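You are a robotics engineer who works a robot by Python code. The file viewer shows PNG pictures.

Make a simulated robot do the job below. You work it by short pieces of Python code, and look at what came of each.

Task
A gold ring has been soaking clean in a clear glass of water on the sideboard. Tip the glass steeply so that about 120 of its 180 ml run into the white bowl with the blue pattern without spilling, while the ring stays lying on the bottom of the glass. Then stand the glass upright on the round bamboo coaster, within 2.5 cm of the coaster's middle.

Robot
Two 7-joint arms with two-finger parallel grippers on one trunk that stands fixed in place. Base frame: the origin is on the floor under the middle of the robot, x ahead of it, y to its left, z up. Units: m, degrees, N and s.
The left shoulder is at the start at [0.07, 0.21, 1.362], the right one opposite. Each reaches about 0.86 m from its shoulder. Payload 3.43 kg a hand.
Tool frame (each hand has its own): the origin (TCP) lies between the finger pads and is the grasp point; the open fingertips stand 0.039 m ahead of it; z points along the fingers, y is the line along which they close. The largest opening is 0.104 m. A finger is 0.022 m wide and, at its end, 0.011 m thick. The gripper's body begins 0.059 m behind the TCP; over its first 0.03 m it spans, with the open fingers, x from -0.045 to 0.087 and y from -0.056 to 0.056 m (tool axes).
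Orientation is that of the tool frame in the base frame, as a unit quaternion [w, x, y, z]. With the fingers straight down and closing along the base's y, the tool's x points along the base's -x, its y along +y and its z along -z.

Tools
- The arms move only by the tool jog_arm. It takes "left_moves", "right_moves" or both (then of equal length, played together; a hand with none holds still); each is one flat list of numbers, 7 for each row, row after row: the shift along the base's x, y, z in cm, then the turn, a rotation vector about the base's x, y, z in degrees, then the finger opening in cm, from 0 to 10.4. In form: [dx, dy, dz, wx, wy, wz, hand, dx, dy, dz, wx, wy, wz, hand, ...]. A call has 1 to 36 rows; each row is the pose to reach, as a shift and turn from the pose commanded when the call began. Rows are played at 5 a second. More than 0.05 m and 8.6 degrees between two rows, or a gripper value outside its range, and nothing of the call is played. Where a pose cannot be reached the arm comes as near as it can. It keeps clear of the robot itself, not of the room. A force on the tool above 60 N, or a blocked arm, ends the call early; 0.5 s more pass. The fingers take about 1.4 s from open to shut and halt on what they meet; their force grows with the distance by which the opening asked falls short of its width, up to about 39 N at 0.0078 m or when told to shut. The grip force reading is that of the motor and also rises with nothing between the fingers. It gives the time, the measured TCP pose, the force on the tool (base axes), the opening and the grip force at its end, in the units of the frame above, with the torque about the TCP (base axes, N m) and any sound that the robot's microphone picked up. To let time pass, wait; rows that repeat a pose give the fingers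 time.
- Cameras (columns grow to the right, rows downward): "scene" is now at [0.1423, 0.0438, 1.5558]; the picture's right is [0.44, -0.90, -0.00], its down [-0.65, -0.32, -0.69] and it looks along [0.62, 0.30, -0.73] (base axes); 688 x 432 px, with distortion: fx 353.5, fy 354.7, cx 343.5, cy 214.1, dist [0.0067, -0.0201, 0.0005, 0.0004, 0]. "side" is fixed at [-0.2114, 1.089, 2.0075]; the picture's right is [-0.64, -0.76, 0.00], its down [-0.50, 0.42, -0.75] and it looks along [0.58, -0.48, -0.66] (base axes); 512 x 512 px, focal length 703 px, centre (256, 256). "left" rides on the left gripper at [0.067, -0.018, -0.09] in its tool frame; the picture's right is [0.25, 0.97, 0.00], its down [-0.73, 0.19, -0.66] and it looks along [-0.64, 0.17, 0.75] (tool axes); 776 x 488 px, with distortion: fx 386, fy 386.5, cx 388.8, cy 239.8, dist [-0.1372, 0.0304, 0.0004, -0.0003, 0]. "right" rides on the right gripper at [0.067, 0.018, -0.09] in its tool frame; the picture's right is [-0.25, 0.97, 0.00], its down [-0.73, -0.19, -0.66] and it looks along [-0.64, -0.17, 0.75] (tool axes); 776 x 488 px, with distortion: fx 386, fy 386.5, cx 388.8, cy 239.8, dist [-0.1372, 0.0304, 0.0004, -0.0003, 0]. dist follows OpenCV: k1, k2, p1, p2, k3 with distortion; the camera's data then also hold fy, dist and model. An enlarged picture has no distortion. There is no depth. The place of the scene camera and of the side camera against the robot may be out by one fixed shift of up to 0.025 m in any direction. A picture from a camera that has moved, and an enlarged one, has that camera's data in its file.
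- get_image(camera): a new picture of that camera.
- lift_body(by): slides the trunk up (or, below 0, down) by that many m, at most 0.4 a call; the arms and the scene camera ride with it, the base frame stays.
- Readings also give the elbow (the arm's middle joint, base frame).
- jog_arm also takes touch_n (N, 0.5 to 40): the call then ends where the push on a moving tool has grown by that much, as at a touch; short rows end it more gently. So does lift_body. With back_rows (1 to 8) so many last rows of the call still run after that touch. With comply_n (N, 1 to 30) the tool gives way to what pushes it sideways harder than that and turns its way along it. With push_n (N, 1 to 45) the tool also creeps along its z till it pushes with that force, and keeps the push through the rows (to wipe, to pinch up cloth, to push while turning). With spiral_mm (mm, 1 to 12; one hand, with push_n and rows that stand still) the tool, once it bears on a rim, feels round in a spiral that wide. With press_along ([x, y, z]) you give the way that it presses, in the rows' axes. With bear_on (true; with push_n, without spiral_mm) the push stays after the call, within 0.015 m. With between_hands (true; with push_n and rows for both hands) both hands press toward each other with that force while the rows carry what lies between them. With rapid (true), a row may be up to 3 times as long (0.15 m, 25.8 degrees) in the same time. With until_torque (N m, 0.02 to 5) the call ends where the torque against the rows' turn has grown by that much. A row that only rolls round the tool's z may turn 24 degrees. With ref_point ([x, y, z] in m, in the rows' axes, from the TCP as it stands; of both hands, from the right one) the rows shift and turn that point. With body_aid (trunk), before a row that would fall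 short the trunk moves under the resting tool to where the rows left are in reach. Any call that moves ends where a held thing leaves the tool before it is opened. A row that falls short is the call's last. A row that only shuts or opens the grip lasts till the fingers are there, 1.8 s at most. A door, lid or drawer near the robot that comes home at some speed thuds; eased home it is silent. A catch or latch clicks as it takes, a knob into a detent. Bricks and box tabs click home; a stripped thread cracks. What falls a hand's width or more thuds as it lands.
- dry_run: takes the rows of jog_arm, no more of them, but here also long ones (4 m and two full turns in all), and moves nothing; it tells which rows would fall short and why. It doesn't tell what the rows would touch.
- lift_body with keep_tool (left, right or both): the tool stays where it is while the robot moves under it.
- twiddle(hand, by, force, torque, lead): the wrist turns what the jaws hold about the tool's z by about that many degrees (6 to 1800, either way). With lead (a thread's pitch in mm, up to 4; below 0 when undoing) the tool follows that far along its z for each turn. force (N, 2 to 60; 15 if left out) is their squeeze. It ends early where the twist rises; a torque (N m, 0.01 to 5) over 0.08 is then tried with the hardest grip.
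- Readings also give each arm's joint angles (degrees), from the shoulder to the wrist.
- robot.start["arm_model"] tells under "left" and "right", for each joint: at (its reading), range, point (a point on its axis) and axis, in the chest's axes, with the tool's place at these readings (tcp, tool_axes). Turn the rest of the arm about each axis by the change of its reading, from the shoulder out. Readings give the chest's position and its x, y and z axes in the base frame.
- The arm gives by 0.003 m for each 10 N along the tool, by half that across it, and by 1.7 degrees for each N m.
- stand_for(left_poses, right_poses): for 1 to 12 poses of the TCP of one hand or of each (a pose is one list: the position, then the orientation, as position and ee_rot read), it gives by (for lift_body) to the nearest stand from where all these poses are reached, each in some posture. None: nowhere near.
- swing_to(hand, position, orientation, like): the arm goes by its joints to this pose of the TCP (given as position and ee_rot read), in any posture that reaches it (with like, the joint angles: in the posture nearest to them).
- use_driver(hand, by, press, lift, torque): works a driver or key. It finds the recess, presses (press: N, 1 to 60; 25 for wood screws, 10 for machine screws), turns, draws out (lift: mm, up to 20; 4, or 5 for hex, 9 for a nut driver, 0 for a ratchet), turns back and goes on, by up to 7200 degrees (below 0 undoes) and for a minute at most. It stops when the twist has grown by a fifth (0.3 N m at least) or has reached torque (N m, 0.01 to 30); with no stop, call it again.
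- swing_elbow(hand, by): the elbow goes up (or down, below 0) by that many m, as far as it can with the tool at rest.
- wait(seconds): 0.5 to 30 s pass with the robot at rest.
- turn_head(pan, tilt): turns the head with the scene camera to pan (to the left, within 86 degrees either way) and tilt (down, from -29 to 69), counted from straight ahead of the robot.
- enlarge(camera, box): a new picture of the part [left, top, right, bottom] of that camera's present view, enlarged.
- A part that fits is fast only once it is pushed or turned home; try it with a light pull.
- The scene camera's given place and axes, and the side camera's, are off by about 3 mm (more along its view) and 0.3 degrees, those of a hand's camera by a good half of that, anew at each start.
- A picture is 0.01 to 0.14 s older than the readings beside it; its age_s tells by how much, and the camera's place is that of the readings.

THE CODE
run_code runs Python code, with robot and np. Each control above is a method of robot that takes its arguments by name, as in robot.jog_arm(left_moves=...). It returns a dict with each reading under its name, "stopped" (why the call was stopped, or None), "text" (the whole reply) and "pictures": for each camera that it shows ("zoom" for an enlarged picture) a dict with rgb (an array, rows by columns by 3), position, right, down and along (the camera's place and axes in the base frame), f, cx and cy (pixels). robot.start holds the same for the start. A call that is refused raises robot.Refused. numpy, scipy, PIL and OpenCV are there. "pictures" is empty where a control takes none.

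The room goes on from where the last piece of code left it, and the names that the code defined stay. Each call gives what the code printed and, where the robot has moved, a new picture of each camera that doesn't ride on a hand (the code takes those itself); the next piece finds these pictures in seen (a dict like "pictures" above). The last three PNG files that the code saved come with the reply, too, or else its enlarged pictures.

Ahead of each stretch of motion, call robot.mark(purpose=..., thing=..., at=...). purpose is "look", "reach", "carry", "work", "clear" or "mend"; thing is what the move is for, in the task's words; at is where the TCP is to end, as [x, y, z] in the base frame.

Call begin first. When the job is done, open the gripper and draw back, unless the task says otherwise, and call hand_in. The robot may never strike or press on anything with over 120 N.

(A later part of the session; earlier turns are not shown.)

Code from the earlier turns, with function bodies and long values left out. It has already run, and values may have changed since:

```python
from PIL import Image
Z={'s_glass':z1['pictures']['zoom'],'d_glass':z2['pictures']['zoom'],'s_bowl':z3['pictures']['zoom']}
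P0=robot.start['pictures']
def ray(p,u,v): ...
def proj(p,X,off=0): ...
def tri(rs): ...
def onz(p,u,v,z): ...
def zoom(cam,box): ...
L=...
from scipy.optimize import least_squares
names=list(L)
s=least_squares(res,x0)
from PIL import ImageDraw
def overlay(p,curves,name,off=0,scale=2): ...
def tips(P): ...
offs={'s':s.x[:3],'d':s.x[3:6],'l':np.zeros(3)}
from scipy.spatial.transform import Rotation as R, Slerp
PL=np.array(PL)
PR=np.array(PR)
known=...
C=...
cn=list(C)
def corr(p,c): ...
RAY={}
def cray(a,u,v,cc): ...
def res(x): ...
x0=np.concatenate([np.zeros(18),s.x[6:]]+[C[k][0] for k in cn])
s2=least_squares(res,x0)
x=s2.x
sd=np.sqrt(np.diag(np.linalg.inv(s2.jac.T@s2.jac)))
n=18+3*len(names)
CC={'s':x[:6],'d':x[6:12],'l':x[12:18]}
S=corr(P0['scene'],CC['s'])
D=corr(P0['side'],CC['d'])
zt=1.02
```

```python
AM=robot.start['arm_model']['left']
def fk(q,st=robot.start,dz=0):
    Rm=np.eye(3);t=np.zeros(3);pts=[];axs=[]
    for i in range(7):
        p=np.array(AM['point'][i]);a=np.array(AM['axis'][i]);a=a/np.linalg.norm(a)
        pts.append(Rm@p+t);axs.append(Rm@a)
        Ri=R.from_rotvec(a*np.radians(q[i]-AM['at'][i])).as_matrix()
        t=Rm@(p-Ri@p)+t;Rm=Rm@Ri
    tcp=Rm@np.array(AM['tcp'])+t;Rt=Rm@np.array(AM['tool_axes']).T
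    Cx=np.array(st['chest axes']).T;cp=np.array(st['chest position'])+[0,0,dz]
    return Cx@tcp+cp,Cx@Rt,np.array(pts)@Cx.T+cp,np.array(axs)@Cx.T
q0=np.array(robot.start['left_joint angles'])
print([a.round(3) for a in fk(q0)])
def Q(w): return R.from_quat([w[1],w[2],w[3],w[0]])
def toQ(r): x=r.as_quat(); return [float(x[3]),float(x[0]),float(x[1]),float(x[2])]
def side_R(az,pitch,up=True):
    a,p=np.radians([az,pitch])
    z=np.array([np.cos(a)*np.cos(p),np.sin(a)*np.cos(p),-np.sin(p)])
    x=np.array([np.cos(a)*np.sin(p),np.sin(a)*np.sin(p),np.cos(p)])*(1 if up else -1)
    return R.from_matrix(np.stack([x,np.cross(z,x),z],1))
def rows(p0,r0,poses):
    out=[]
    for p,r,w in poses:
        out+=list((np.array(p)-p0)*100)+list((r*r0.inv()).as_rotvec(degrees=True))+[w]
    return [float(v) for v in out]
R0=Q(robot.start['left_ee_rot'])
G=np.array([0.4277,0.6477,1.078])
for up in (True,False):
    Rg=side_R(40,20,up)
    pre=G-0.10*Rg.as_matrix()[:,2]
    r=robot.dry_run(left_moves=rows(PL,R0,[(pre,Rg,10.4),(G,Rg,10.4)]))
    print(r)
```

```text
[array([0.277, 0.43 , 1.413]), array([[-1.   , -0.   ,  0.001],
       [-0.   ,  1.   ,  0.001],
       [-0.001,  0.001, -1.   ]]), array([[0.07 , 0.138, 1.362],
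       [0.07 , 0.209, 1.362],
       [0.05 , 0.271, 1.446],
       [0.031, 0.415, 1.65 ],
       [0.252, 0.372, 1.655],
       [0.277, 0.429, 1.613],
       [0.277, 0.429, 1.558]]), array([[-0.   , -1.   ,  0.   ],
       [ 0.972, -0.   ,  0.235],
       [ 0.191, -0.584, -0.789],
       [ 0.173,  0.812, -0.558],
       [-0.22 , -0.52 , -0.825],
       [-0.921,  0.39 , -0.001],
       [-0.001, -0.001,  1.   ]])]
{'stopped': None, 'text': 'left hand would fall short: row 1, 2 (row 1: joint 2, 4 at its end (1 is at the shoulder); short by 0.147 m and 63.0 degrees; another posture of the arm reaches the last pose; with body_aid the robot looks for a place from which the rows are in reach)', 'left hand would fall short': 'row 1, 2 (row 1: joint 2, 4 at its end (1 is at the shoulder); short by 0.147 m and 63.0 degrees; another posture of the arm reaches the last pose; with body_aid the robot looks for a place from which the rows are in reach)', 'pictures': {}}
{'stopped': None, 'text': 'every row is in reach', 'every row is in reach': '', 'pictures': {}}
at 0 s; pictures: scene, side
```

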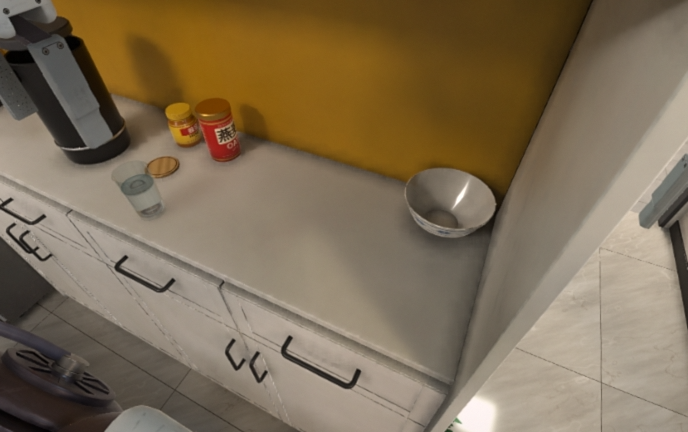

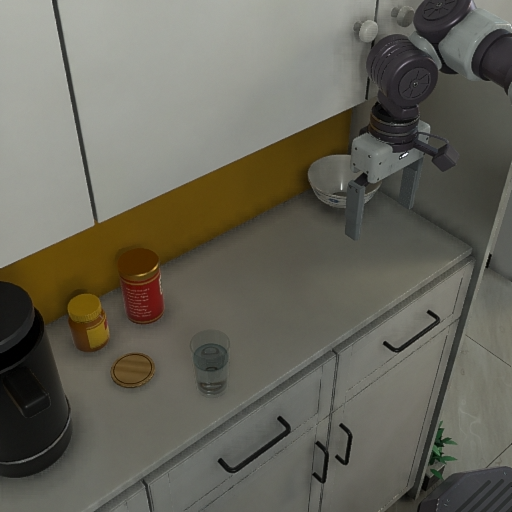

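```python
lo,hi=np.array(AM['range']).T
def jac(q,st=robot.start,dz=0):
    p,Rm,pts,axs=fk(q,st,dz)
    J=np.concatenate([np.cross(axs,p-pts).T,0.3*axs.T])
    return p,Rm,pts,J
def ik(q,pt,rt,st=robot.start,dz=0,it=60,cen=0.0):
    q=np.array(q,float)
    for i in range(it):
        p,Rm,pts,J=jac(q,st,dz)
        e=np.concatenate([pt-p,0.3*(rt*R.from_matrix(Rm).inv()).as_rotvec()])
        if np.linalg.norm(e)<1e-4 and i>2: break
        free=np.ones(7)
        for _ in range(4):
            Jf=J*free
            Ji=Jf.T@np.linalg.inv(Jf@Jf.T+1e-4*np.eye(6))
            dq=Ji@e
            if cen and i<3:
                u=(q-(lo+hi)/2)/((hi-lo)/2)
                dq+=(np.eye(7)-Ji@Jf)@(-cen*u**3*free)
            dq=np.degrees(dq);m=np.abs(dq).max()
            if m>15:dq*=15/m
            bad=((q<=lo+1e-6)&(dq<0))|((q>=hi-1e-6)&(dq>0))
            if not bad.any():break
            free[bad]=0
        q=np.clip(q+dq,lo,hi)
    return q,np.linalg.norm(e),pts
rng=np.random.default_rng(0)
def sols(pt,rt,dz=0,n=60):
    out=[]
    for i in range(n):
        q,e,pts=ik(rng.uniform(lo,hi),pt,rt,dz=dz)
        if e<1e-3 and all(np.abs(q-o[0]).max()>15 for o in out): out.append((q,pts[3]))
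    out.sort(key=lambda o:o[0][2])
    for q,el in out: print('   ',q.round(0),el.round(2))
np.set_printoptions(suppress=True,linewidth=160)
for dz in (0,):
    print('grasp');sols(G,side_R(45,20),dz)
    print('bowl');sols(np.array([0.66,0.17,1.17]),side_R(0,20),dz)
    print('pour');sols(np.array([0.66,0.16,1.17]),R.from_rotvec([72,0,0],degrees=True)*side_R(0,20),dz)
    print('coaster');sols(np.array([0.547,0.737,1.085]),side_R(45,20),dz)
```

```text
grasp
    [  97.   91. -147.  107.   32.  -55.  -84.] [0.08 0.56 1.34]
    [  49.   91. -100.  107.   33.  -56.  -83.] [0.08 0.56 1.34]
    [ 29.  91. -81. 107.  33. -56. -82.] [0.09 0.56 1.34]
    [-66. 134. -32. 107.  32. -69. -20.] [0.3  0.47 1.44]
    [-57. 118. -23. 106.  38. -64. -48.] [0.22 0.53 1.42]
    [-63.  87.  14. 107.  32. -55. -85.] [0.08 0.56 1.33]
    [  -9.   26.   39.  108.   -5.  -48. -150.] [0.05 0.38 1.05]
    [   8.   10.   58.  107.  -19.  -50. -172.] [0.14 0.3  1.02]
    [ 23.   2.  73. 107. -27. -53. 172.] [0.22 0.25 1.04]
    [ 49.  -1. 101. 106. -37. -59. 143.] [0.33 0.23 1.12]
    [ 71.   4. 123. 106. -36. -66. 111.] [0.4  0.26 1.23]
    [ 82.   9. 132. 107. -30. -69.  91.] [0.41 0.29 1.29]
    [170.  89. 138. 107.  33. -56. -81.] [0.09 0.56 1.35]
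    [ 92.  16. 138. 107. -17. -71.  65.] [0.41 0.33 1.35]
    [108.  34. 144. 107.  20. -71.   5.] [0.35 0.42 1.42]
    [112.  42. 147. 107.  29. -69. -13.] [0.31 0.46 1.43]
bowl
    [ 114.   21. -147.  111.  -20.  -62.  -20.] [0.39 0.32 1.48]
    [ 102.   35. -125.  111.  -20.  -64.  -44.] [0.37 0.39 1.41]
    [ 83.  43. -99. 111. -16. -66. -69.] [0.35 0.43 1.32]
    [ 64.  43. -76. 111.  -9. -67. -91.] [0.32 0.43 1.25]
    [  49.   38.  -57.  111.   -2.  -68. -114.] [0.3  0.41 1.18]
    [  31.   22.  -31.  111.   12.  -67. -154.] [0.27 0.33 1.09]
    [  27.   12.  -22.  111.   16.  -66. -171.] [0.25 0.27 1.06]
    [ 24.  -2. -10. 111.  20. -64. 168.] [0.24 0.19 1.05]
    [ 26. -23.   9. 111.  20. -61. 139.] [0.24 0.07 1.08]
pour
    [  93.   17. -144.  100.   62.  -98. -172.] [0.41 0.3  1.36]
    [  90.   26. -124.  104.   12.  -95. -141.] [0.4  0.34 1.34]
    [  84.   28. -108.  104.  -24.  -95. -119.] [0.39 0.35 1.32]
    [  71.   23.  -80.   96.  -84. -101.  -83.] [0.39 0.32 1.26]
    [ 37.   9. -54.  97.  78. -46.  94.] [0.3  0.24 1.09]
    [ 27.  -2. -33. 100.  62. -36.  84.] [0.25 0.18 1.06]
    [ 21. -23.  -6. 103.  38. -26.  69.] [0.21 0.07 1.07]
coaster
    [  88.   75. -132.   72.    5.  -38.  -57.] [0.19 0.55 1.34]
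    [  74.   77. -111.   72.    5.  -37.  -64.] [0.17 0.55 1.32]
    [ 47.  77. -75.  72.   4. -37. -75.] [0.15 0.55 1.29]
    [ 35.  76. -59.  72.   4. -36. -80.] [0.15 0.55 1.28]
    [  10.   60.   -6.   72.    0.  -36. -112.] [0.13 0.52 1.19]
    [  13.   42.   20.   72.   -3.  -36. -145.] [0.16 0.46 1.12]
    [  22.   29.   39.   72.   -5.  -37. -171.] [0.2  0.4  1.09]
    [ 30.  22.  52.  72.  -6. -39. 169.] [0.25 0.36 1.09]
    [ 43.  14.  71.  72.  -6. -40. 143.] [0.31 0.33 1.12]
    [ 53.  12.  83.  72.  -6. -42. 125.] [0.34 0.31 1.16]
    [ 61.  12.  94.  72.  -4. -43. 109.] [0.37 0.31 1.2 ]
    [ 70.  13. 106.  72.  -3. -43.  92.] [0.39 0.32 1.24]
    [ 99.  33. 147.  72.   4. -43.  26.] [0.36 0.42 1.38]
at 0 s; pictures: none, as the robot has not moved
```

```python
def box(x,y,z,n=4):
    g=np.stack(np.meshgrid(np.linspace(*x,n),np.linspace(*y,n),np.linspace(*z,n)),-1).reshape(-1,3);return g
def hand_pts(w):
    P=[]
    for sg in(1,-1):
        P.append(box((-.011,.011),(sg*w/2,sg*(w/2+.011)),(.015,.039)))
        P.append(box((-.013,.013),(sg*w/2,sg*(w/2+.02)),(-.055,.015),6))
    P.append(box((-.03,.03),(-.056,.056),(-.10,-.059),8))
    P.append(box((-.045,.045),(-.036,.036),(-.16,-.075),6))
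    P.append(box((.045,.095),(-.045,.01),(-.125,-.075),5))
    P.append(box((-.045,.045),(-.045,.045),(-.245,-.16),5))
    return np.concatenate(P)
def dbox(P,lo_,hi_):
    d=np.maximum(np.array(lo_)-P,P-np.array(hi_));return np.linalg.norm(np.maximum(d,0),axis=1)+np.minimum(d.max(1),0)
OBS={'counter':([.35,-.02,0],[.76,2,1.02]),'cab':([.35,-.02,1.533],[.76,2,2.4]),'knob':([.32,.35,1.57],[.36,.47,1.68]),'panel':([.335,-.045,0],[.76,-.015,2.4]),'back':([.75,-.02,0],[.8,2,2.4]),'kettle':([.42,.87,1],[.65,1.06,1.33]),'oat':([.62,.595,1],[.70,.675,1.15]),'honey':([.625,.72,1],[.70,.79,1.115])}
def arm_clear(q,w=.104,st=robot.start,dz=0):
    p,Rm,pts,_=fk(q,st,dz)
    H=hand_pts(w)@Rm.T+p
    A=np.concatenate([np.linspace(pts[i],pts[i+1],6) for i in range(1,5)])
    return {k:min(dbox(H,*v).min(),dbox(A,*v).min()-.055) for k,v in OBS.items()}
G=np.array([0.4277,0.6477,1.072])
Rg=side_R(40,15);zg=Rg.as_matrix()[:,2]
pre=G-0.10*zg
sols(pre,Rg)
for seed in ([40,80,-80,125,30,-56,-85],[0,60,-20,125,20,-56,-110]):
    qp,e,pts=ik(seed,pre,Rg);print(qp.round(0),e)
    for t in np.linspace(0,1,11):
        q=q0+(qp-q0)*t;p,Rm,pts,_=fk(q);c=arm_clear(q);k=min(c,key=c.get)
        print(round(t,1),p.round(3),Rm[:,2].round(2),Rm[:,0].round(2),'el',pts[3].round(2),'wr',pts[5].round(2),k,round(c[k],3))
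```

```text
[ -60.   83.   -7.  124.   79.  -48. -125.] [0.04 0.56 1.31]
    [ -46.   45.   22.  125.   30.  -43. -135.] [-0.09  0.47  1.17]
    [ -32.   26.   38.  125.    3.  -42. -142.] [-0.08  0.38  1.08]
    [   3.    1.   75.  125.  -50.  -44. -154.] [0.1  0.25 1.01]
    [  58.    6.   98.  123.   83. -104.   20.] [0.36 0.28 1.17]
    [  29.    0.  104.  123.  -83.  -49. -160.] [0.24 0.24 1.05]
    [ 100.   30.  147.  125.  -13. -100.   41.] [0.37 0.4  1.39]
[  73.   91. -147.  123.   84.  -50. -120.] 0.005473497699945496
0.0 [0.277 0.43  1.413] [ 0.  0. -1.] [-1. -0. -0.] el [0.03 0.42 1.65] wr [0.28 0.43 1.61] knob -0.012
0.1 [0.302 0.477 1.367] [ 0.18 -0.04 -0.98] [-0.88  0.44 -0.18] el [0.01 0.45 1.62] wr [0.27 0.49 1.56] knob 0.001
0.2 [0.332 0.509 1.32 ] [ 0.37 -0.09 -0.92] [-0.58  0.75 -0.31] el [-0.01  0.48  1.59] wr [0.26 0.53 1.5 ] cab 0.034
0.3 [0.362 0.526 1.279] [ 0.56 -0.13 -0.82] [-0.22  0.93 -0.3 ] el [-0.02  0.5   1.55] wr [0.25 0.55 1.44] cab 0.077
0.4 [0.391 0.534 1.245] [ 0.73 -0.13 -0.67] [ 0.06  0.99 -0.14] el [-0.02  0.52  1.51] wr [0.24 0.56 1.38] cab 0.132
0.5 [0.413 0.538 1.22 ] [ 0.86 -0.09 -0.5 ] [0.18 0.98 0.13] el [-0.02  0.54  1.47] wr [0.24 0.56 1.32] counter 0.125
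0.6 [0.425 0.543 1.198] [ 0.94  0.01 -0.35] [0.14 0.9  0.41] el [-0.01  0.55  1.43] wr [0.24 0.54 1.27] counter 0.107
0.7 [0.426 0.551 1.177] [ 0.96  0.15 -0.24] [0.04 0.77 0.64] el [0.01 0.56 1.4 ] wr [0.23 0.52 1.22] counter 0.092
0.8 [0.414 0.561 1.153] [ 0.93  0.31 -0.19] [-0.02  0.57  0.82] el [0.02 0.56 1.37] wr [0.23 0.5  1.19] counter 0.08
0.9 [0.389 0.574 1.126] [ 0.86  0.47 -0.21] [0.03 0.36 0.93] el [0.05 0.56 1.35] wr [0.22 0.48 1.17] counter 0.069
1.0 [0.355 0.589 1.099] [ 0.74  0.61 -0.27] [0.21 0.17 0.96] el [0.07 0.56 1.33] wr [0.21 0.47 1.15] counter 0.058
[ -60.   72.    4.  124.   65.  -46. -127.] 2.336360813569008e-06
0.0 [0.277 0.43  1.413] [ 0.  0. -1.] [-1. -0. -0.] el [0.03 0.42 1.65] wr [0.28 0.43 1.61] knob -0.012
0.1 [0.344 0.429 1.354] [ 0.09 -0.05 -0.99] [-0.8  0.6 -0.1] el [0.07 0.45 1.62] wr [0.33 0.44 1.55] knob -0.048
0.2 [0.403 0.408 1.297] [ 0.21 -0.16 -0.96] [-0.32  0.92 -0.23] el [0.1  0.48 1.59] wr [0.36 0.44 1.49] cab -0.038
0.3 [0.451 0.376 1.251] [ 0.35 -0.31 -0.88] [ 0.19  0.95 -0.26] el [0.13 0.51 1.55] wr [0.38 0.44 1.43] cab -0.005
0.4 [0.488 0.347 1.22 ] [ 0.5  -0.44 -0.74] [ 0.54  0.83 -0.13] el [0.14 0.53 1.5 ] wr [0.39 0.43 1.37] cab 0.053
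0.5 [0.515 0.332 1.204] [ 0.66 -0.5  -0.56] [0.67 0.73 0.14] el [0.14 0.55 1.45] wr [0.38 0.43 1.32] counter 0.109
0.6 [0.529 0.344 1.195] [ 0.82 -0.44 -0.38] [0.57 0.69 0.44] el [0.13 0.56 1.41] wr [0.37 0.43 1.27] counter 0.104
0.7 [0.528 0.383 1.184] [ 0.94 -0.26 -0.23] [0.35 0.65 0.67] el [0.11 0.56 1.36] wr [0.34 0.43 1.23] counter 0.101
0.8 [0.502 0.445 1.164] [ 0.99  0.02 -0.16] [0.13 0.53 0.84] el [0.08 0.56 1.33] wr [0.31 0.44 1.2 ] counter 0.093
0.9 [0.445 0.518 1.134] [ 0.93  0.33 -0.18] [0.06 0.33 0.94] el [0.04 0.56 1.3 ] wr [0.26 0.45 1.17] counter 0.074
1.0 [0.354 0.586 1.098] [ 0.74  0.62 -0.26] [0.2  0.17 0.97] el [-0.01  0.55  1.28] wr [0.21 0.46 1.15] counter 0.057
at 0 s; pictures: none, as the robot has not moved
```

```python
def smooth(t): return t*t*(3-2*t)
def trap(n,a=0.2):
    t=np.arange(1,n+1)/n;v=1/(1-a)
    return np.where(t<a,v*t*t/(2*a),np.where(t>1-a,1-v*(1-t)**2/(2*a),v*(t-a/2)))
def approach(az,pitch,back=0.10,n=26):
    Rg=side_R(az,pitch);zg=Rg.as_matrix()[:,2];pre=G-back*zg
    W0=PL+[0,0,.2];W1=pre-.2*zg
    out=[]
    for t in trap(n):
        Rt=side_R(az,90+(pitch-90)*t)*R.from_rotvec([0,0,-(180-az)*(1-t)],degrees=True)
        W=W0+(W1-W0)*np.array([1-(1-t)**2,1-(1-t)**1.5,t])
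        out.append((W+.2*Rt.as_matrix()[:,2],Rt,10.4))
    return out
def track(q,poses,st=robot.start,every=3,cen=0.05,dz=0):
    for i,(p,r,w) in enumerate(poses):
        q,e,pts=ik(q,p,r,st,dz,cen=cen)
        if i%every==0 or i==len(poses)-1:
            c=arm_clear(q,w/100,st,dz);k=min(c,key=c.get)
            print(i,np.round(p,3),q.round(0),round(e,3),'el',pts[3].round(2),k,round(c[k],3))
    return q
def steps(p0,r0,poses):
    ps=[p0]+[a[0] for a in poses];rs=[r0]+[a[1] for a in poses]
    return max(np.linalg.norm(ps[i+1]-ps[i]) for i in range(len(poses))),max(np.degrees((rs[i+1]*rs[i].inv()).magnitude()) for i in range(len(poses)))
for az in (15,25,35):
    A=approach(az,15)
    print(az,steps(PL,R0,A))
    qg=track(q0,A+[(G,side_R(az,15),10.4)])
    print(robot.dry_run(left_moves=rows(PL,R0,A+[(G,side_R(az,15),10.4)]))['text'])
```

```text
15 (np.float64(0.023535061301918816), np.float64(8.712542810580631))
0 [0.281 0.434 1.41 ] [ 13. 144.   1. 114. -79.  55. 112.] 0.0 el [0.03 0.41 1.65] knob -0.015
3 [0.281 0.453 1.379] [ 19. 140.  -4. 119. -74.  47. 106.] 0.0 el [0.01 0.44 1.63] knob 0.003
6 [0.283 0.489 1.322] [ 31. 132. -18. 127. -68.  29.  85.] 0.0 el [-0.03  0.48  1.57] knob 0.041
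9 [0.29  0.523 1.269] [ 46. 127. -38. 130. -60.  12.  56.] 0.0 el [-0.06  0.5   1.52] knob 0.099
12 [0.299 0.555 1.222] [ 60. 126. -62. 130. -47.  -2.  21.] 0.0 el [-0.09  0.51  1.47] counter 0.153
15 [0.309 0.582 1.181] [ 71. 126. -86. 127. -27. -10. -19.] 0.0 el [-0.11  0.51  1.43] counter 0.107
18 [0.32  0.603 1.145] [  80.  125. -108.  121.   -4.  -11.  -58.] 0.0 el [-0.11  0.52  1.39] counter 0.074
21 [0.329 0.618 1.114] [  87.  121. -128.  114.   20.   -7.  -90.] 0.0 el [-0.09  0.53  1.35] counter 0.058
24 [0.334 0.623 1.099] [  90.  117. -140.  109.   33.   -5. -103.] 0.0 el [-0.07  0.54  1.34] counter 0.057
26 [0.428 0.648 1.072] [  85.   94. -145.   92.   45.  -12.  -88.] 0.0 el [0.06 0.56 1.34] counter 0.028
every row is in reach
25 (np.float64(0.022983984762433442), np.float64(8.277342284321836))
0 [0.281 0.433 1.41 ] [ 13. 145.   1. 114. -79.  55. 112.] 0.0 el [0.03 0.41 1.65] knob -0.015
3 [0.282 0.451 1.379] [ 18. 140.  -4. 120. -74.  46. 107.] 0.0 el [0.01 0.44 1.63] knob 0.0
6 [0.287 0.483 1.322] [ 28. 133. -15. 129. -68.  28.  90.] 0.0 el [-0.02  0.48  1.58] knob 0.033
9 [0.295 0.515 1.269] [ 40. 127. -32. 134. -62.   8.  65.] 0.0 el [-0.04  0.5   1.53] knob 0.089
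12 [0.304 0.544 1.222] [ 53. 124. -55. 135. -51. -11.  32.] 0.0 el [-0.06  0.52  1.48] counter 0.15
15 [0.315 0.569 1.181] [ 66. 124. -81. 133. -31. -25.  -8.] 0.0 el [-0.09  0.52  1.44] counter 0.107
18 [0.326 0.589 1.145] [  78.  122. -108.  128.   -2.  -29.  -54.] 0.0 el [-0.09  0.52  1.39] counter 0.076
21 [0.335 0.603 1.114] [  86.  117. -132.  121.   29.  -25.  -92.] 0.0 el [-0.07  0.53  1.35] counter 0.06
24 [0.34  0.607 1.099] [  89.  112. -145.  117.   45.  -23. -107.] 0.0 el [-0.05  0.55  1.34] counter 0.057
26 [0.428 0.648 1.072] [  85.   93. -146.   98.   47.  -27.  -90.] 0.0 el [0.07 0.56 1.34] counter 0.028
every row is in reach
35 (np.float64(0.02257455046820073), np.float64(7.847452683779964))
0 [0.281 0.433 1.41 ] [ 13. 145.   1. 114. -79.  55. 112.] 0.0 el [0.03 0.41 1.65] knob -0.015
3 [0.284 0.449 1.379] [ 17. 141.  -3. 120. -74.  46. 109.] 0.0 el [0.02 0.43 1.63] knob -0.003
6 [0.291 0.478 1.322] [ 24. 134. -11. 130. -68.  26.  95.] 0.0 el [-0.    0.47  1.59] knob 0.024
9 [0.302 0.508 1.269] [ 32. 127. -25. 136. -64.   5.  74.] 0.0 el [-0.01  0.5   1.55] knob 0.078
12 [0.313 0.534 1.222] [ 40. 122. -43. 139. -57. -18.  47.] 0.0 el [-0.02  0.52  1.51] knob 0.125
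15 [0.324 0.557 1.181] [ 52. 119. -69. 138. -39. -38.  10.] 0.0 el [-0.04  0.53  1.46] counter 0.106
18 [0.335 0.575 1.145] [  69.  116. -104.  134.    1.  -48.  -47.] 0.0 el [-0.05  0.54  1.4 ] counter 0.077
21 [0.344 0.588 1.114] [  77.  107. -135.  127.   50.  -44.  -98.] 0.0 el [-0.01  0.56  1.36] counter 0.061
24 [0.348 0.592 1.099] [  72.   96. -144.  122.   74.  -42. -114.] 0.0 el [0.04 0.56 1.34] counter 0.057
26 [0.428 0.648 1.072] [  70.   89. -131.  101.   50.  -42.  -90.] 0.0 el [0.09 0.56 1.33] counter 0.028
every row is in reach
at 0 s; pictures: scene, side
```

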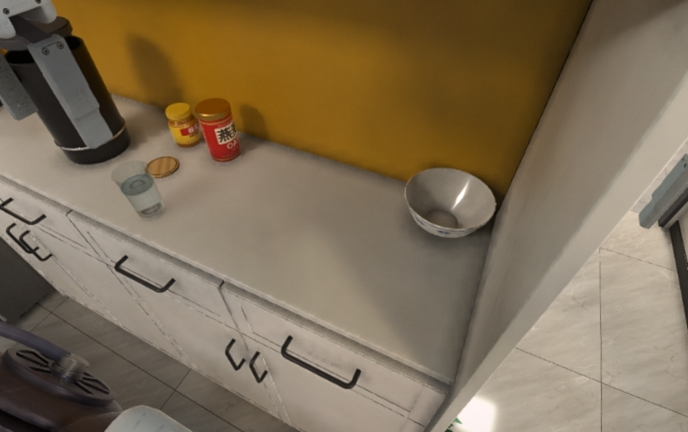

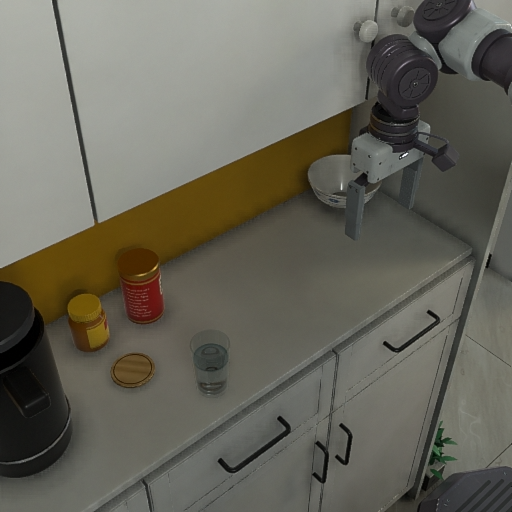

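```python
HG=0.110;RB=0.0283;RT=0.0339;TH=0.0018
def rin(z): return RB+(RT-RB)*z/HG-TH
def vol_level(zl,zf):
    z=np.linspace(zf,zl,400);return np.trapezoid(np.pi*rin(z)**2,z)*1e6
from scipy.optimize import brentq
zf=brentq(lambda f:vol_level(0.0778,f)-180,-0.01,0.03);print('floor',zf,'cap',vol_level(HG,zf))
def vol_tilt(th,head=0,zf_=None):
    th=np.radians(th);z=np.linspace(zf if zf_ is None else zf_,HG,800);r=rin(z)
    # liquid where z cos - u sin <= HG cos - rt sin + head
    u0=(z*np.cos(th)-HG*np.cos(th)+rin(HG)*np.sin(th)-head)/np.sin(th)
    c=np.clip(u0/r,-1,1);return np.trapezoid(r*r*(np.arccos(c)-c*np.sqrt(1-c*c)),z)*1e6
for th in (40,44,46,48,50,55,60,65,68,70,72,74,76,78,80): print(th,round(vol_tilt(th),1),round(vol_tilt(th,0.002),1))
B=np.array([0.6660,0.0803,1.0915]);BR=0.0865
def glass_pts():
    a,z=np.meshgrid(np.linspace(0,2*np.pi,36),np.linspace(0,HG,23));r=RB+(RT-RB)*z/HG
    return np.stack([r*np.cos(a),r*np.sin(a),z],-1).reshape(-1,3)
GP=glass_pts()
prof=np.concatenate([np.linspace([BR,0],[0.068,-0.04],20),np.linspace([0.068,-0.04],[0.035,-0.063],20)])
def dbowl(P):
    rz=np.stack([np.linalg.norm(P[:,:2]-B[:2],axis=1),P[:,2]-B[2]],1)
    return np.linalg.norm(rz[:,None]-prof[None],axis=2).min()
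hG=0.052
def pour_pose(th,phi,az,pitch,back,up):
    d=np.array([np.cos(np.radians(phi)),np.sin(np.radians(phi)),0]);ax=np.cross([0,0,1],d)
    T=R.from_rotvec(ax*th,degrees=True)
    lip=B-back*d+[0,0,up]
    base=lip-T.apply(d*RT+[0,0,HG]);tcp=base+T.apply([0,0,hG])
    return tcp,T*side_R(az,pitch),T.apply(GP)+base
for phi,az in [(-90,0),(-90,-20),(-80,-25),(-70,-25),(-60,-25),(-45,-25),(-25,-25)]:
    print(phi,az)
    seq=[]
    for th,back,up in [(0,.07,.13),(25,.04,.11),(45,.025,.072),(60,.02,.048),(74,.015,.035)]:
        p,r,gp=pour_pose(th,phi,az,15,back,up);H=r.apply(hand_pts(.061))+p
        seq.append((p,r,5.5))
        print('  ',th,p.round(3),'glass',round(dbowl(gp),3),'hand',round(dbowl(H),3),'xmax',max(gp[:,0].max(),H[:,0].max()).round(3),'ymin',H[:,1].min().round(3))
    A=approach(25,15)
    full=A[1::2]+[(G,side_R(25,15),10.4),(G+[0,0,.06],side_R(25,15),5.5)]+seq+seq[::-1][1:]+[(np.array([.547,.737,1.08]),side_R(25,15),5.5)]
    print(robot.dry_run(left_moves=rows(PL,R0,full[:-5]))['text'])
```

```text
floor 0.008285955544944866 cap 279.0030879040075
40 197.1 204.9
44 185.6 193.8
46 179.4 187.8
48 172.8 181.4
50 165.7 174.6
55 145.5 155.2
60 120.5 131.4
65 91.6 102.7
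68 74.6 85.3
70 63.7 74.1
72 53.2 63.2
74 43.3 52.8
76 34.1 43.0
78 25.5 33.8
80 17.7 25.3
-90 0
   0 [0.666 0.184 1.163] glass 0.02 hand 0.052 xmax 0.707 ymin 0.128
   25 [0.666 0.176 1.163] glass 0.014 hand 0.036 xmax 0.707 ymin 0.09
   45 [0.666 0.17  1.146] glass 0.012 hand 0.006 xmax 0.707 ymin 0.063
   60 [0.666 0.167 1.14 ] glass 0.013 hand 0.002 xmax 0.707 ymin 0.052
   74 [0.666 0.16  1.143] glass 0.018 hand 0.001 xmax 0.707 ymin 0.038
left hand would fall short: row 16, 17, 18, 19, 20 (row 16: joint 1, 2, 3 at its end (1 is at the shoulder); short by 0.369 m and 21.0 degrees; another posture of the arm reaches the last pose; with body_aid the robot looks for a place from which the rows are in reach)
-90 -20
   0 [0.666 0.184 1.163] glass 0.02 hand 0.055 xmax 0.718 ymin 0.131
   25 [0.666 0.176 1.163] glass 0.014 hand 0.039 xmax 0.718 ymin 0.123
   45 [0.666 0.17  1.146] glass 0.012 hand 0.014 xmax 0.718 ymin 0.097
   60 [0.666 0.167 1.14 ] glass 0.013 hand 0.001 xmax 0.718 ymin 0.072
   74 [0.666 0.16  1.143] glass 0.018 hand 0.001 xmax 0.718 ymin 0.048
left hand would fall short: row 16, 17, 18, 19, 20 (row 16: joint 1, 2, 3 at its end (1 is at the shoulder); short by 0.479 m and 295.0 degrees; another posture of the arm reaches the last pose; with body_aid the robot looks for a place from which the rows are in reach)
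-80 -25
   0 [0.648 0.183 1.163] glass 0.02 hand 0.057 xmax 0.702 ymin 0.128
   25 [0.649 0.174 1.163] glass 0.014 hand 0.041 xmax 0.704 ymin 0.122
   45 [0.65  0.169 1.146] glass 0.012 hand 0.015 xmax 0.705 ymin 0.097
   60 [0.651 0.166 1.14 ] glass 0.013 hand 0.002 xmax 0.706 ymin 0.069
   74 [0.652 0.159 1.143] glass 0.018 hand 0.001 xmax 0.708 ymin 0.04
left hand would fall short: row 16, 17, 18, 19, 20 (row 16: joint 1, 2, 3 at its end (1 is at the shoulder); short by 0.473 m and 291.0 degrees; another posture of the arm reaches the last pose; with body_aid the robot looks for a place from which the rows are in reach)
-70 -25
   0 [0.63  0.178 1.163] glass 0.02 hand 0.057 xmax 0.685 ymin 0.123
   25 [0.633 0.17  1.163] glass 0.014 hand 0.041 xmax 0.688 ymin 0.117
   45 [0.635 0.165 1.146] glass 0.012 hand 0.016 xmax 0.69 ymin 0.095
   60 [0.636 0.162 1.14 ] glass 0.013 hand 0.003 xmax 0.691 ymin 0.064
   74 [0.639 0.156 1.143] glass 0.018 hand 0.001 xmax 0.693 ymin 0.027
left hand would fall short: row 16, 17, 18, 19, 20 (row 16: joint 1, 2, 3 at its end (1 is at the shoulder); short by 0.47 m and 290.0 degrees; another posture of the arm reaches the last pose; with body_aid the robot looks for a place from which the rows are in reach)
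-60 -25
   0 [0.614 0.17  1.163] glass 0.02 hand 0.054 xmax 0.668 ymin 0.116
   25 [0.618 0.163 1.163] glass 0.014 hand 0.041 xmax 0.672 ymin 0.11
   45 [0.621 0.158 1.146] glass 0.012 hand 0.016 xmax 0.674 ymin 0.093
   60 [0.622 0.156 1.14 ] glass 0.013 hand 0.003 xmax 0.678 ymin 0.061
   74 [0.626 0.15  1.143] glass 0.018 hand 0.001 xmax 0.684 ymin 0.016
left hand would fall short: row 16, 17, 18, 19, 20 (row 16: joint 1, 2, 3 at its end (1 is at the shoulder); short by 0.47 m and 290.0 degrees; another posture of the arm reaches the last pose; with body_aid the robot looks for a place from which the rows are in reach)
-45 -25
   0 [0.593 0.154 1.163] glass 0.02 hand 0.051 xmax 0.647 ymin 0.099
   25 [0.599 0.148 1.163] glass 0.014 hand 0.038 xmax 0.651 ymin 0.094
   45 [0.602 0.144 1.146] glass 0.012 hand 0.012 xmax 0.661 ymin 0.086
   60 [0.604 0.142 1.14 ] glass 0.013 hand 0.001 xmax 0.669 ymin 0.061
   74 [0.609 0.137 1.143] glass 0.018 hand 0.003 xmax 0.691 ymin 0.018
left hand would fall short: row 16, 17, 18, 19, 20 (row 16: joint 1, 2, 3 at its end (1 is at the shoulder); short by 0.477 m and 290.0 degrees; another posture of the arm reaches the last pose; with body_aid the robot looks for a place from which the rows are in reach)
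-25 -25
   0 [0.572 0.124 1.163] glass 0.02 hand 0.052 xmax 0.626 ymin 0.069
   25 [0.58  0.121 1.163] glass 0.014 hand 0.038 xmax 0.633 ymin 0.066
   45 [0.584 0.118 1.146] glass 0.012 hand 0.016 xmax 0.648 ymin 0.065
   60 [0.587 0.117 1.14 ] glass 0.013 hand 0.01 xmax 0.672 ymin 0.061
   74 [0.593 0.114 1.143] glass 0.018 hand 0.013 xmax 0.697 ymin 0.051
left hand would fall short: row 16, 17, 18, 19, 20 (row 16: joint 1, 2, 3 at its end (1 is at the shoulder); short by 0.498 m and 290.0 degrees; another posture of the arm reaches the last pose; with body_aid the robot looks for a place from which the rows are in reach)
at 0 s; pictures: scene, side
```

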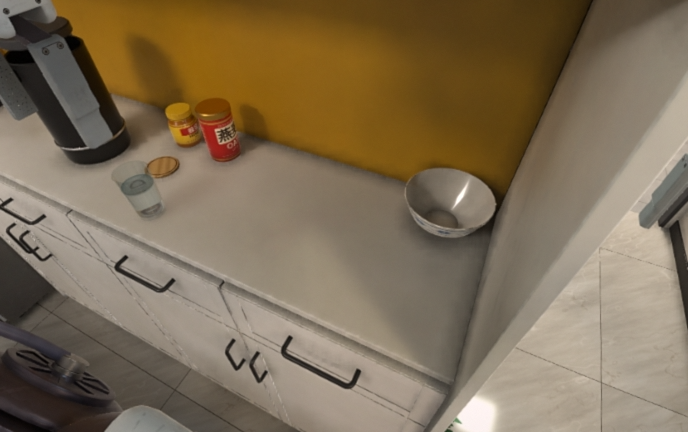

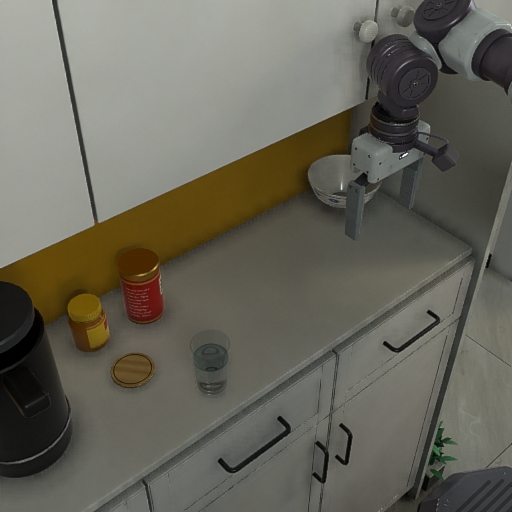

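```python
def ik_fix(seed,pt,rt,j,val):
    def f(q):
        p,Rm,_,_=fk(q);return np.concatenate([pt-p,0.3*(rt*R.from_matrix(Rm).inv()).as_rotvec(),[(q[j]-val)*0.01]])
    r=least_squares(f,np.clip(seed,lo+1,hi-1),bounds=(lo,hi));return r.x,np.linalg.norm(r.fun)
OBS['glass']=([.394,.614,1.0],[.462,.682,1.13])
for az in (25,35,45):
  Rg=side_R(az,15);pre=G-0.10*Rg.as_matrix()[:,2]
  for q2 in (75,60,45,30):
    qp,e=ik_fix([-20,q2,0,120,20,-40,-120],pre,Rg,1,q2)
    cs=[arm_clear(q0+(qp-q0)*t) for t in np.linspace(0.05,1,20)]
    ps=np.array([fk(q0+(qp-q0)*t)[0] for t in np.linspace(0,1,21)]);u=(pre-PL)/np.linalg.norm(pre-PL)
    print(az,qp.round(0),round(e,4),fk(qp)[2][3].round(2),{k:round(float(min(c[k] for c in cs)),3) for k in ('cab','knob','counter','glass')},np.linalg.norm(np.cross(ps-PL,u),axis=1).max().round(3))
```

```text
25 [ -66.   75.    2.  113.   63.  -27. -115.] 0.0426 [-0.    0.55  1.3 ] {'cab': -0.047, 'knob': -0.052, 'counter': 0.031, 'glass': -0.018} 0.275
25 [ -66.   59.   25.  115.   33.  -23. -116.] 0.0246 [-0.07  0.52  1.27] {'cab': -0.045, 'knob': -0.051, 'counter': 0.043, 'glass': -0.024} 0.271
25 [ -59.   45.   39.  118.    8.  -19. -119.] 0.0 [-0.12  0.47  1.22] {'cab': -0.045, 'knob': -0.05, 'counter': 0.056, 'glass': -0.015} 0.254
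25 [ -40.   30.   52.  118.  -20.  -20. -127.] 0.0 [-0.11  0.41  1.12] {'cab': -0.037, 'knob': -0.045, 'counter': 0.057, 'glass': -0.015} 0.229
35 [ -66.   75.    5.  122.   66.  -41. -123.] 0.0127 [0.   0.55 1.3 ] {'cab': -0.046, 'knob': -0.049, 'counter': 0.052, 'glass': -0.012} 0.28
35 [ -64.   60.   21.  123.   41.  -37. -122.] 0.0 [-0.07  0.52  1.26] {'cab': -0.043, 'knob': -0.048, 'counter': 0.057, 'glass': -0.012} 0.272
35 [ -52.   45.   29.  123.   20.  -35. -127.] 0.0 [-0.1   0.47  1.19] {'cab': -0.044, 'knob': -0.047, 'counter': 0.057, 'glass': -0.014} 0.259
35 [ -38.   30.   41.  123.   -2.  -35. -133.] 0.0 [-0.1   0.4   1.11] {'cab': -0.036, 'knob': -0.043, 'counter': 0.057, 'glass': -0.013} 0.244
45 [ -37.   75.  -21.  125.   82.  -53. -139.] 0.0 [0.03 0.55 1.26] {'cab': -0.038, 'knob': -0.045, 'counter': 0.057, 'glass': -0.01} 0.259
45 [ -42.   60.    1.  126.   63.  -50. -143.] 0.0 [-0.03  0.52  1.21] {'cab': -0.04, 'knob': -0.046, 'counter': 0.057, 'glass': -0.011} 0.269
45 [ -39.   45.   14.  126.   44.  -49. -147.] 0.0 [-0.06  0.47  1.15] {'cab': -0.038, 'knob': -0.044, 'counter': 0.057, 'glass': -0.01} 0.266
45 [ -31.   30.   26.  126.   24.  -47. -151.] 0.0 [-0.06  0.4   1.09] {'cab': -0.034, 'knob': -0.042, 'counter': 0.057, 'glass': -0.011} 0.26
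at 0 s; pictures: none, as the robot has not moved
```

```python
import time
def dr(poses,p0=PL,r0=R0):
    t=robot.dry_run(left_moves=rows(p0,r0,poses))['text'];return t[:130]
t0=time.time()
for pitch in (8,15):
  for az in (15,25,35,45,55):
    A=approach(az,pitch)
    seq=[pour_pose(th,-90,-10,pitch,b,u)[:2]+(5.5,) for th,b,u in [(0,.07,.13),(45,.033,.07),(75,.03,.055)]]
    for nm,via in (('direct',[]),('fwd',[(np.array([.52,.58,1.12]),side_R(az*.8,pitch),5.5)])):
        full=A[1::2]+[(G,side_R(az,pitch),10.4),(G+[0,0,.03],side_R(az,pitch),5.5)]+via+seq
        print(pitch,az,nm,dr(full))
print(time.time()-t0)
```

```text
8 15 direct left hand would fall short: row 16, 17, 18 (row 16: joint 2, 3 at its end (1 is at the shoulder); short by 0.481 m and 311.0 degre
8 15 fwd left hand would fall short: row 16, 17, 18, 19 (row 16: joint 1, 3 at its end (1 is at the shoulder); short by 0.003 m and 0.0 deg
8 25 direct left hand would fall short: row 16, 17, 18 (row 16: joint 2, 3 at its end (1 is at the shoulder); short by 0.5 m and 315.0 degrees
8 25 fwd left hand would fall short: row 16, 17, 18, 19 (row 16: joint 1, 2, 3 at its end (1 is at the shoulder); short by 0.02 m and 1.0 d
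8 35 direct left hand would fall short: row 12, 13, 16, 17, 18 (row 12: joint 3, 5 at its end (1 is at the shoulder); short by 0.01 m and 8.0 
8 35 fwd left hand would fall short: row 12, 13, 17, 18, 19 (row 12: joint 3, 5 at its end (1 is at the shoulder); short by 0.01 m and 8.0 
8 45 direct left hand would fall short: row 11, 12, 13, 14, 16, 17, 18 (row 11: joint 3, 5 at its end (1 is at the shoulder); short by 0.022 m
8 45 fwd left hand would fall short: row 11, 12, 13, 14, 17, 18, 19 (row 11: joint 3, 5 at its end (1 is at the shoulder); short by 0.022 m
8 55 direct left hand would fall short: row 10, 11, 12, 13, 14, 15, 16, 17, 18 (row 10: joint 2, 5 at its end (1 is at the shoulder); short by
8 55 fwd left hand would fall short: row 10, 11, 12, 13, 14, 15, 16, 17, 18, 19 (row 10: joint 2, 5 at its end (1 is at the shoulder); shor
15 15 direct left hand would fall short: row 16, 17, 18 (row 16: joint 1, 2, 3 at its end (1 is at the shoulder); short by 0.468 m and 302.0 de
15 15 fwd left hand would fall short: row 17, 18, 19 (row 17: joint 1, 3 at its end (1 is at the shoulder); short by 0.425 m and 342.0 degre
15 25 direct left hand would fall short: row 16, 17, 18 (row 16: joint 2, 3 at its end (1 is at the shoulder); short by 0.488 m and 307.0 degre
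15 25 fwd left hand would fall short: row 16, 17, 18, 19 (row 16: joint 1, 3 at its end (1 is at the shoulder); short by 0.018 m and 1.0 deg
15 35 direct left hand would fall short: row 16, 17, 18 (row 16: joint 6 at its end (1 is at the shoulder); short by 0.407 m and 250.0 degrees;
15 35 fwd left hand would fall short: row 17 (row 17: joint 6 at its end (1 is at the shoulder); short by 0.326 m and 252.0 degrees; another
15 45 direct left hand would fall short: row 12, 13, 16, 17, 18 (row 12: joint 3, 5 at its end (1 is at the shoulder); short by 0.013 m and 9.0
15 45 fwd left hand would fall short: row 12, 13, 17 (row 12: joint 3, 5 at its end (1 is at the shoulder); short by 0.013 m and 9.0 degrees
15 55 direct left hand would fall short: row 11, 12, 13, 14, 16, 17, 18 (row 11: joint 1, 2, 5 at its end (1 is at the shoulder); short by 0.02
15 55 fwd left hand would fall short: row 11, 12, 13, 14, 17, 18, 19 (row 11: joint 1, 2, 5 at its end (1 is at the shoulder); short by 0.02
9.808501482009888
at 0 s; pictures: scene, side
```

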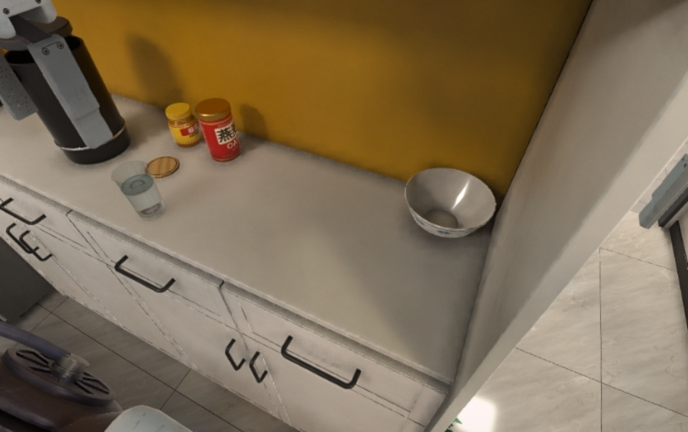

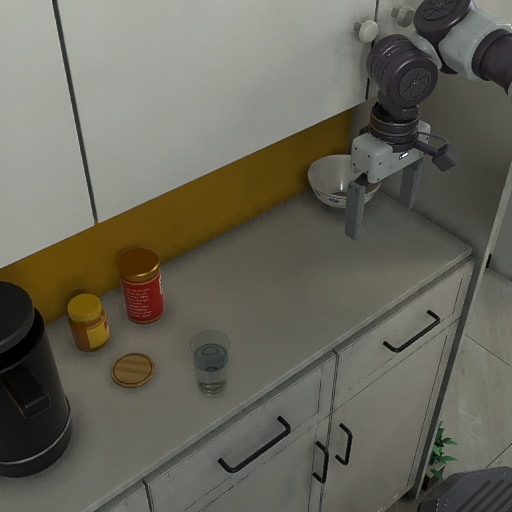

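```python
HP=hand_pts(.104)[::5]
def quick(q):
    p,Rm,pts,_=fk(q);H=HP@Rm.T+p
    A=np.concatenate([np.linspace(pts[i],pts[i+1],4) for i in range(2,5)])
    return p,Rm,{k:min(dbox(H,*OBS[k]).min(),dbox(A,*OBS[k]).min()-.055) for k in('cab','knob','counter','glass')},pts
c0=quick(q0)[2]
def cost(qm,az,q2max):
    Rg=side_R(az,15);pre=G-0.10*Rg.as_matrix()[:,2]
    ts=np.linspace(0,1,11);c=0;prev=None
    for t in ts:
        p,Rm,cl,_=quick(q0+(qm-q0)*t)
        if prev is not None:c+=np.linalg.norm(p-prev)
        prev=p
        for k in cl: c+=10*max(0,min(0.05,c0[k]+0.12*t)-cl[k])
    c+=1.5*np.linalg.norm(p-pre)+0.15*(Rg*R.from_matrix(Rm).inv()).magnitude()
    return c
from scipy.optimize import minimize
RES={}
for az,q2max in ((35,75),(45,75),(35,60),(45,60)):
    bl=lo+8;bh=hi-8;bh[1]=q2max;bh[4]=65
    r=minimize(lambda x:cost(x*100,az,q2max),np.array([0,q2max,-50,135,50,-50,-120])/100,bounds=list(zip(bl/100,bh/100)),method='SLSQP',options={'maxiter':60,'eps':1e-3})
    qm=r.x*100;p,Rm,cl,pts=quick(qm);Rg=side_R(az,15);pre=G-0.10*Rg.as_matrix()[:,2];RES[(az,q2max)]=qm
    print(az,q2max,round(r.fun,3),qm.round(0),p.round(3),pre.round(3),np.degrees((Rg*R.from_matrix(Rm).inv()).magnitude()).round(0),Rm[:,2].round(2),Rm[:,0].round(2),pts[3].round(2),pts[5].round(2))
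```

```text
35 75 0.725 [  95.   75. -136.  125.   63.  -88. -120.] [0.494 0.509 1.18 ] [0.349 0.592 1.098] 11.0 [ 0.66  0.67 -0.34] [0.27 0.21 0.94] [0.18 0.55 1.35] [0.36 0.38 1.25]
45 75 0.682 [  99.   75. -139.  123.   65.  -88. -122.] [0.495 0.526 1.193] [0.359 0.579 1.098] 4.0 [ 0.64  0.71 -0.31] [0.24 0.19 0.95] [0.18 0.55 1.36] [0.37 0.39 1.25]
35 60 0.913 [ 107.   60. -139.  120.   65. -107. -123.] [0.543 0.464 1.25 ] [0.349 0.592 1.098] 16.0 [ 0.6   0.75 -0.29] [0.25 0.17 0.95] [0.26 0.51 1.4 ] [0.42 0.31 1.31]
45 60 0.869 [ 104.   60. -139.  119.   61. -107. -114.] [0.54  0.471 1.229] [0.359 0.579 1.098] 9.0 [ 0.57  0.77 -0.29] [0.21 0.21 0.96] [0.26 0.51 1.39] [0.43 0.32 1.29]
at 0 s; pictures: none, as the robot has not moved
```

```python
AP=np.array(AM['point']);AX=np.array(AM['axis']);AX/=np.linalg.norm(AX,axis=1)[:,None];AT=np.array(AM['at'])
def fkv(q,st=robot.start,dz=0):
    N=len(q);Rm=np.tile(np.array(st['chest axes']).T,(N,1,1));t=np.tile(np.array(st['chest position'])+[0,0,dz],(N,1));pts=[]
    for i in range(7):
        pts.append(Rm@AP[i]+t)
        Ri=R.from_rotvec(np.radians(q[:,i]-AT[i])[:,None]*AX[i]).as_matrix()
        t=np.einsum('nij,nj->ni',Rm,AP[i]-Ri@AP[i])+t;Rm=Rm@Ri
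    return Rm@np.array(AM['tcp'])+t,Rm@np.array(AM['tool_axes']).T,np.stack(pts,1)
SP=np.array([[0,.058,.028,.013],[0,-.058,.028,.013],[0,.06,-.01,.016],[0,-.06,-.01,.016],[0,.06,-.04,.016],[0,-.06,-.04,.016],[0,.03,-.08,.04],[0,-.03,-.08,.04],[.072,-.018,-.1,.03],[0,0,-.13,.042],[0,0,-.2,.045]])
def clearv(q,keys=('cab','knob','counter','glass'),**kw):
    p,Rm,pts=fkv(q,**kw)
    H=np.einsum('nij,kj->nki',Rm,SP[:,:3])+p[:,None]
    A=np.stack([pts[:,3],(pts[:,3]+pts[:,4])/2,pts[:,4],(pts[:,2]+pts[:,3])/2],1)
    P=np.concatenate([H,A],1);rad=np.concatenate([SP[:,3],[.06,.05,.05,.06]])
    return p,Rm,pts,{k:(dbox(P.reshape(-1,3),*OBS[k]).reshape(len(q),-1)-rad).min(1) for k in keys}
c0={k:v[0] for k,v in clearv(q0[None])[3].items()};print(c0)
ts=np.linspace(0,1,15)
def costv(QM,az):
    Rg=side_R(az,15);pre=G-0.10*Rg.as_matrix()[:,2];N=len(QM)
    q=q0+(QM[:,None]-q0)*ts[None,:,None]
    p,Rm,pts,cl=clearv(q.reshape(-1,7));p=p.reshape(N,-1,3);Rm=Rm.reshape(N,-1,3,3)
    c=np.linalg.norm(np.diff(p,axis=1),axis=2).sum(1)
    for k in cl:c+=10*np.maximum(0,np.minimum(.045,c0[k]+.1*ts)-cl[k].reshape(N,-1)).sum(1)
    return c+1.5*np.linalg.norm(p[:,-1]-pre,axis=1)+.15*(Rg*R.from_matrix(Rm[:,-1]).inv()).magnitude()
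from scipy.optimize import differential_evolution as de
for az,q2max in ((30,78),(45,78),(30,65),(45,65),(35,50)):
    bl=lo+8;bh=hi-8;bh[1]=q2max;bh[4]=68;bh[0]=40;bl[6]=-150
    r=de(lambda X:costv(X.T,az),list(zip(bl,bh)),vectorized=True,updating='deferred',maxiter=200,popsize=12,seed=1,polish=False,tol=1e-3)
    qm=r.x;p,Rm,cl,pts=quick(qm);Rg=side_R(az,15);pre=G-0.10*Rg.as_matrix()[:,2];RES[(az,q2max)]=qm
    print(az,q2max,round(r.fun,3),qm.round(0),p.round(3),pre.round(3),np.degrees((Rg*R.from_matrix(Rm).inv()).magnitude()).round(0),Rm[:,2].round(2),Rm[:,0].round(2),pts[3].round(2),pts[5].round(2))
```

```text
{'cab': np.float64(0.028303102014828593), 'knob': np.float64(-0.0016968979851713778), 'counter': np.float64(0.35926338576309885), 'glass': np.float64(0.2948721429093822)}
30 78 0.784 [  40.   78.  -93.   28.  -76.  107. -122.] [0.282 0.624 1.057] [0.344 0.599 1.098] 86.0 [ 0.63 -0.67 -0.39] [0.76 0.63 0.16] [0.13 0.55 1.28] [0.16 0.76 1.13]
45 78 0.913 [  40.   78. -109.  119.  -67. -107.   28.] [0.231 0.57  0.976] [0.359 0.579 1.098] 14.0 [ 0.5   0.78 -0.38] [0.3  0.25 0.92] [0.13 0.55 1.28] [0.13 0.41 1.05]
30 65 1.09 [  40.   65. -121.   97.  -76. -107.   47.] [0.232 0.607 0.92 ] [0.344 0.599 1.098] 25.0 [ 0.54  0.79 -0.3 ] [0.32 0.13 0.94] [0.17 0.52 1.22] [0.12 0.45 0.98]
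45 65 1.07 [  40.   65. -121.   98.  -76. -107.   52.] [0.23  0.598 0.917] [0.359 0.579 1.098] 11.0 [ 0.54  0.78 -0.32] [0.25 0.22 0.94] [0.17 0.52 1.22] [0.12 0.44 0.98]
35 50 1.411 [  40.   50. -124.  136.  -76.  107.  -29.] [0.086 0.236 1.256] [0.349 0.592 1.098] 110.0 [ 0.02 -0.18  0.98] [-0.91 -0.41 -0.06] [0.22 0.46 1.16] [0.08 0.27 1.06]
at 0 s; pictures: none, as the robot has not moved
```

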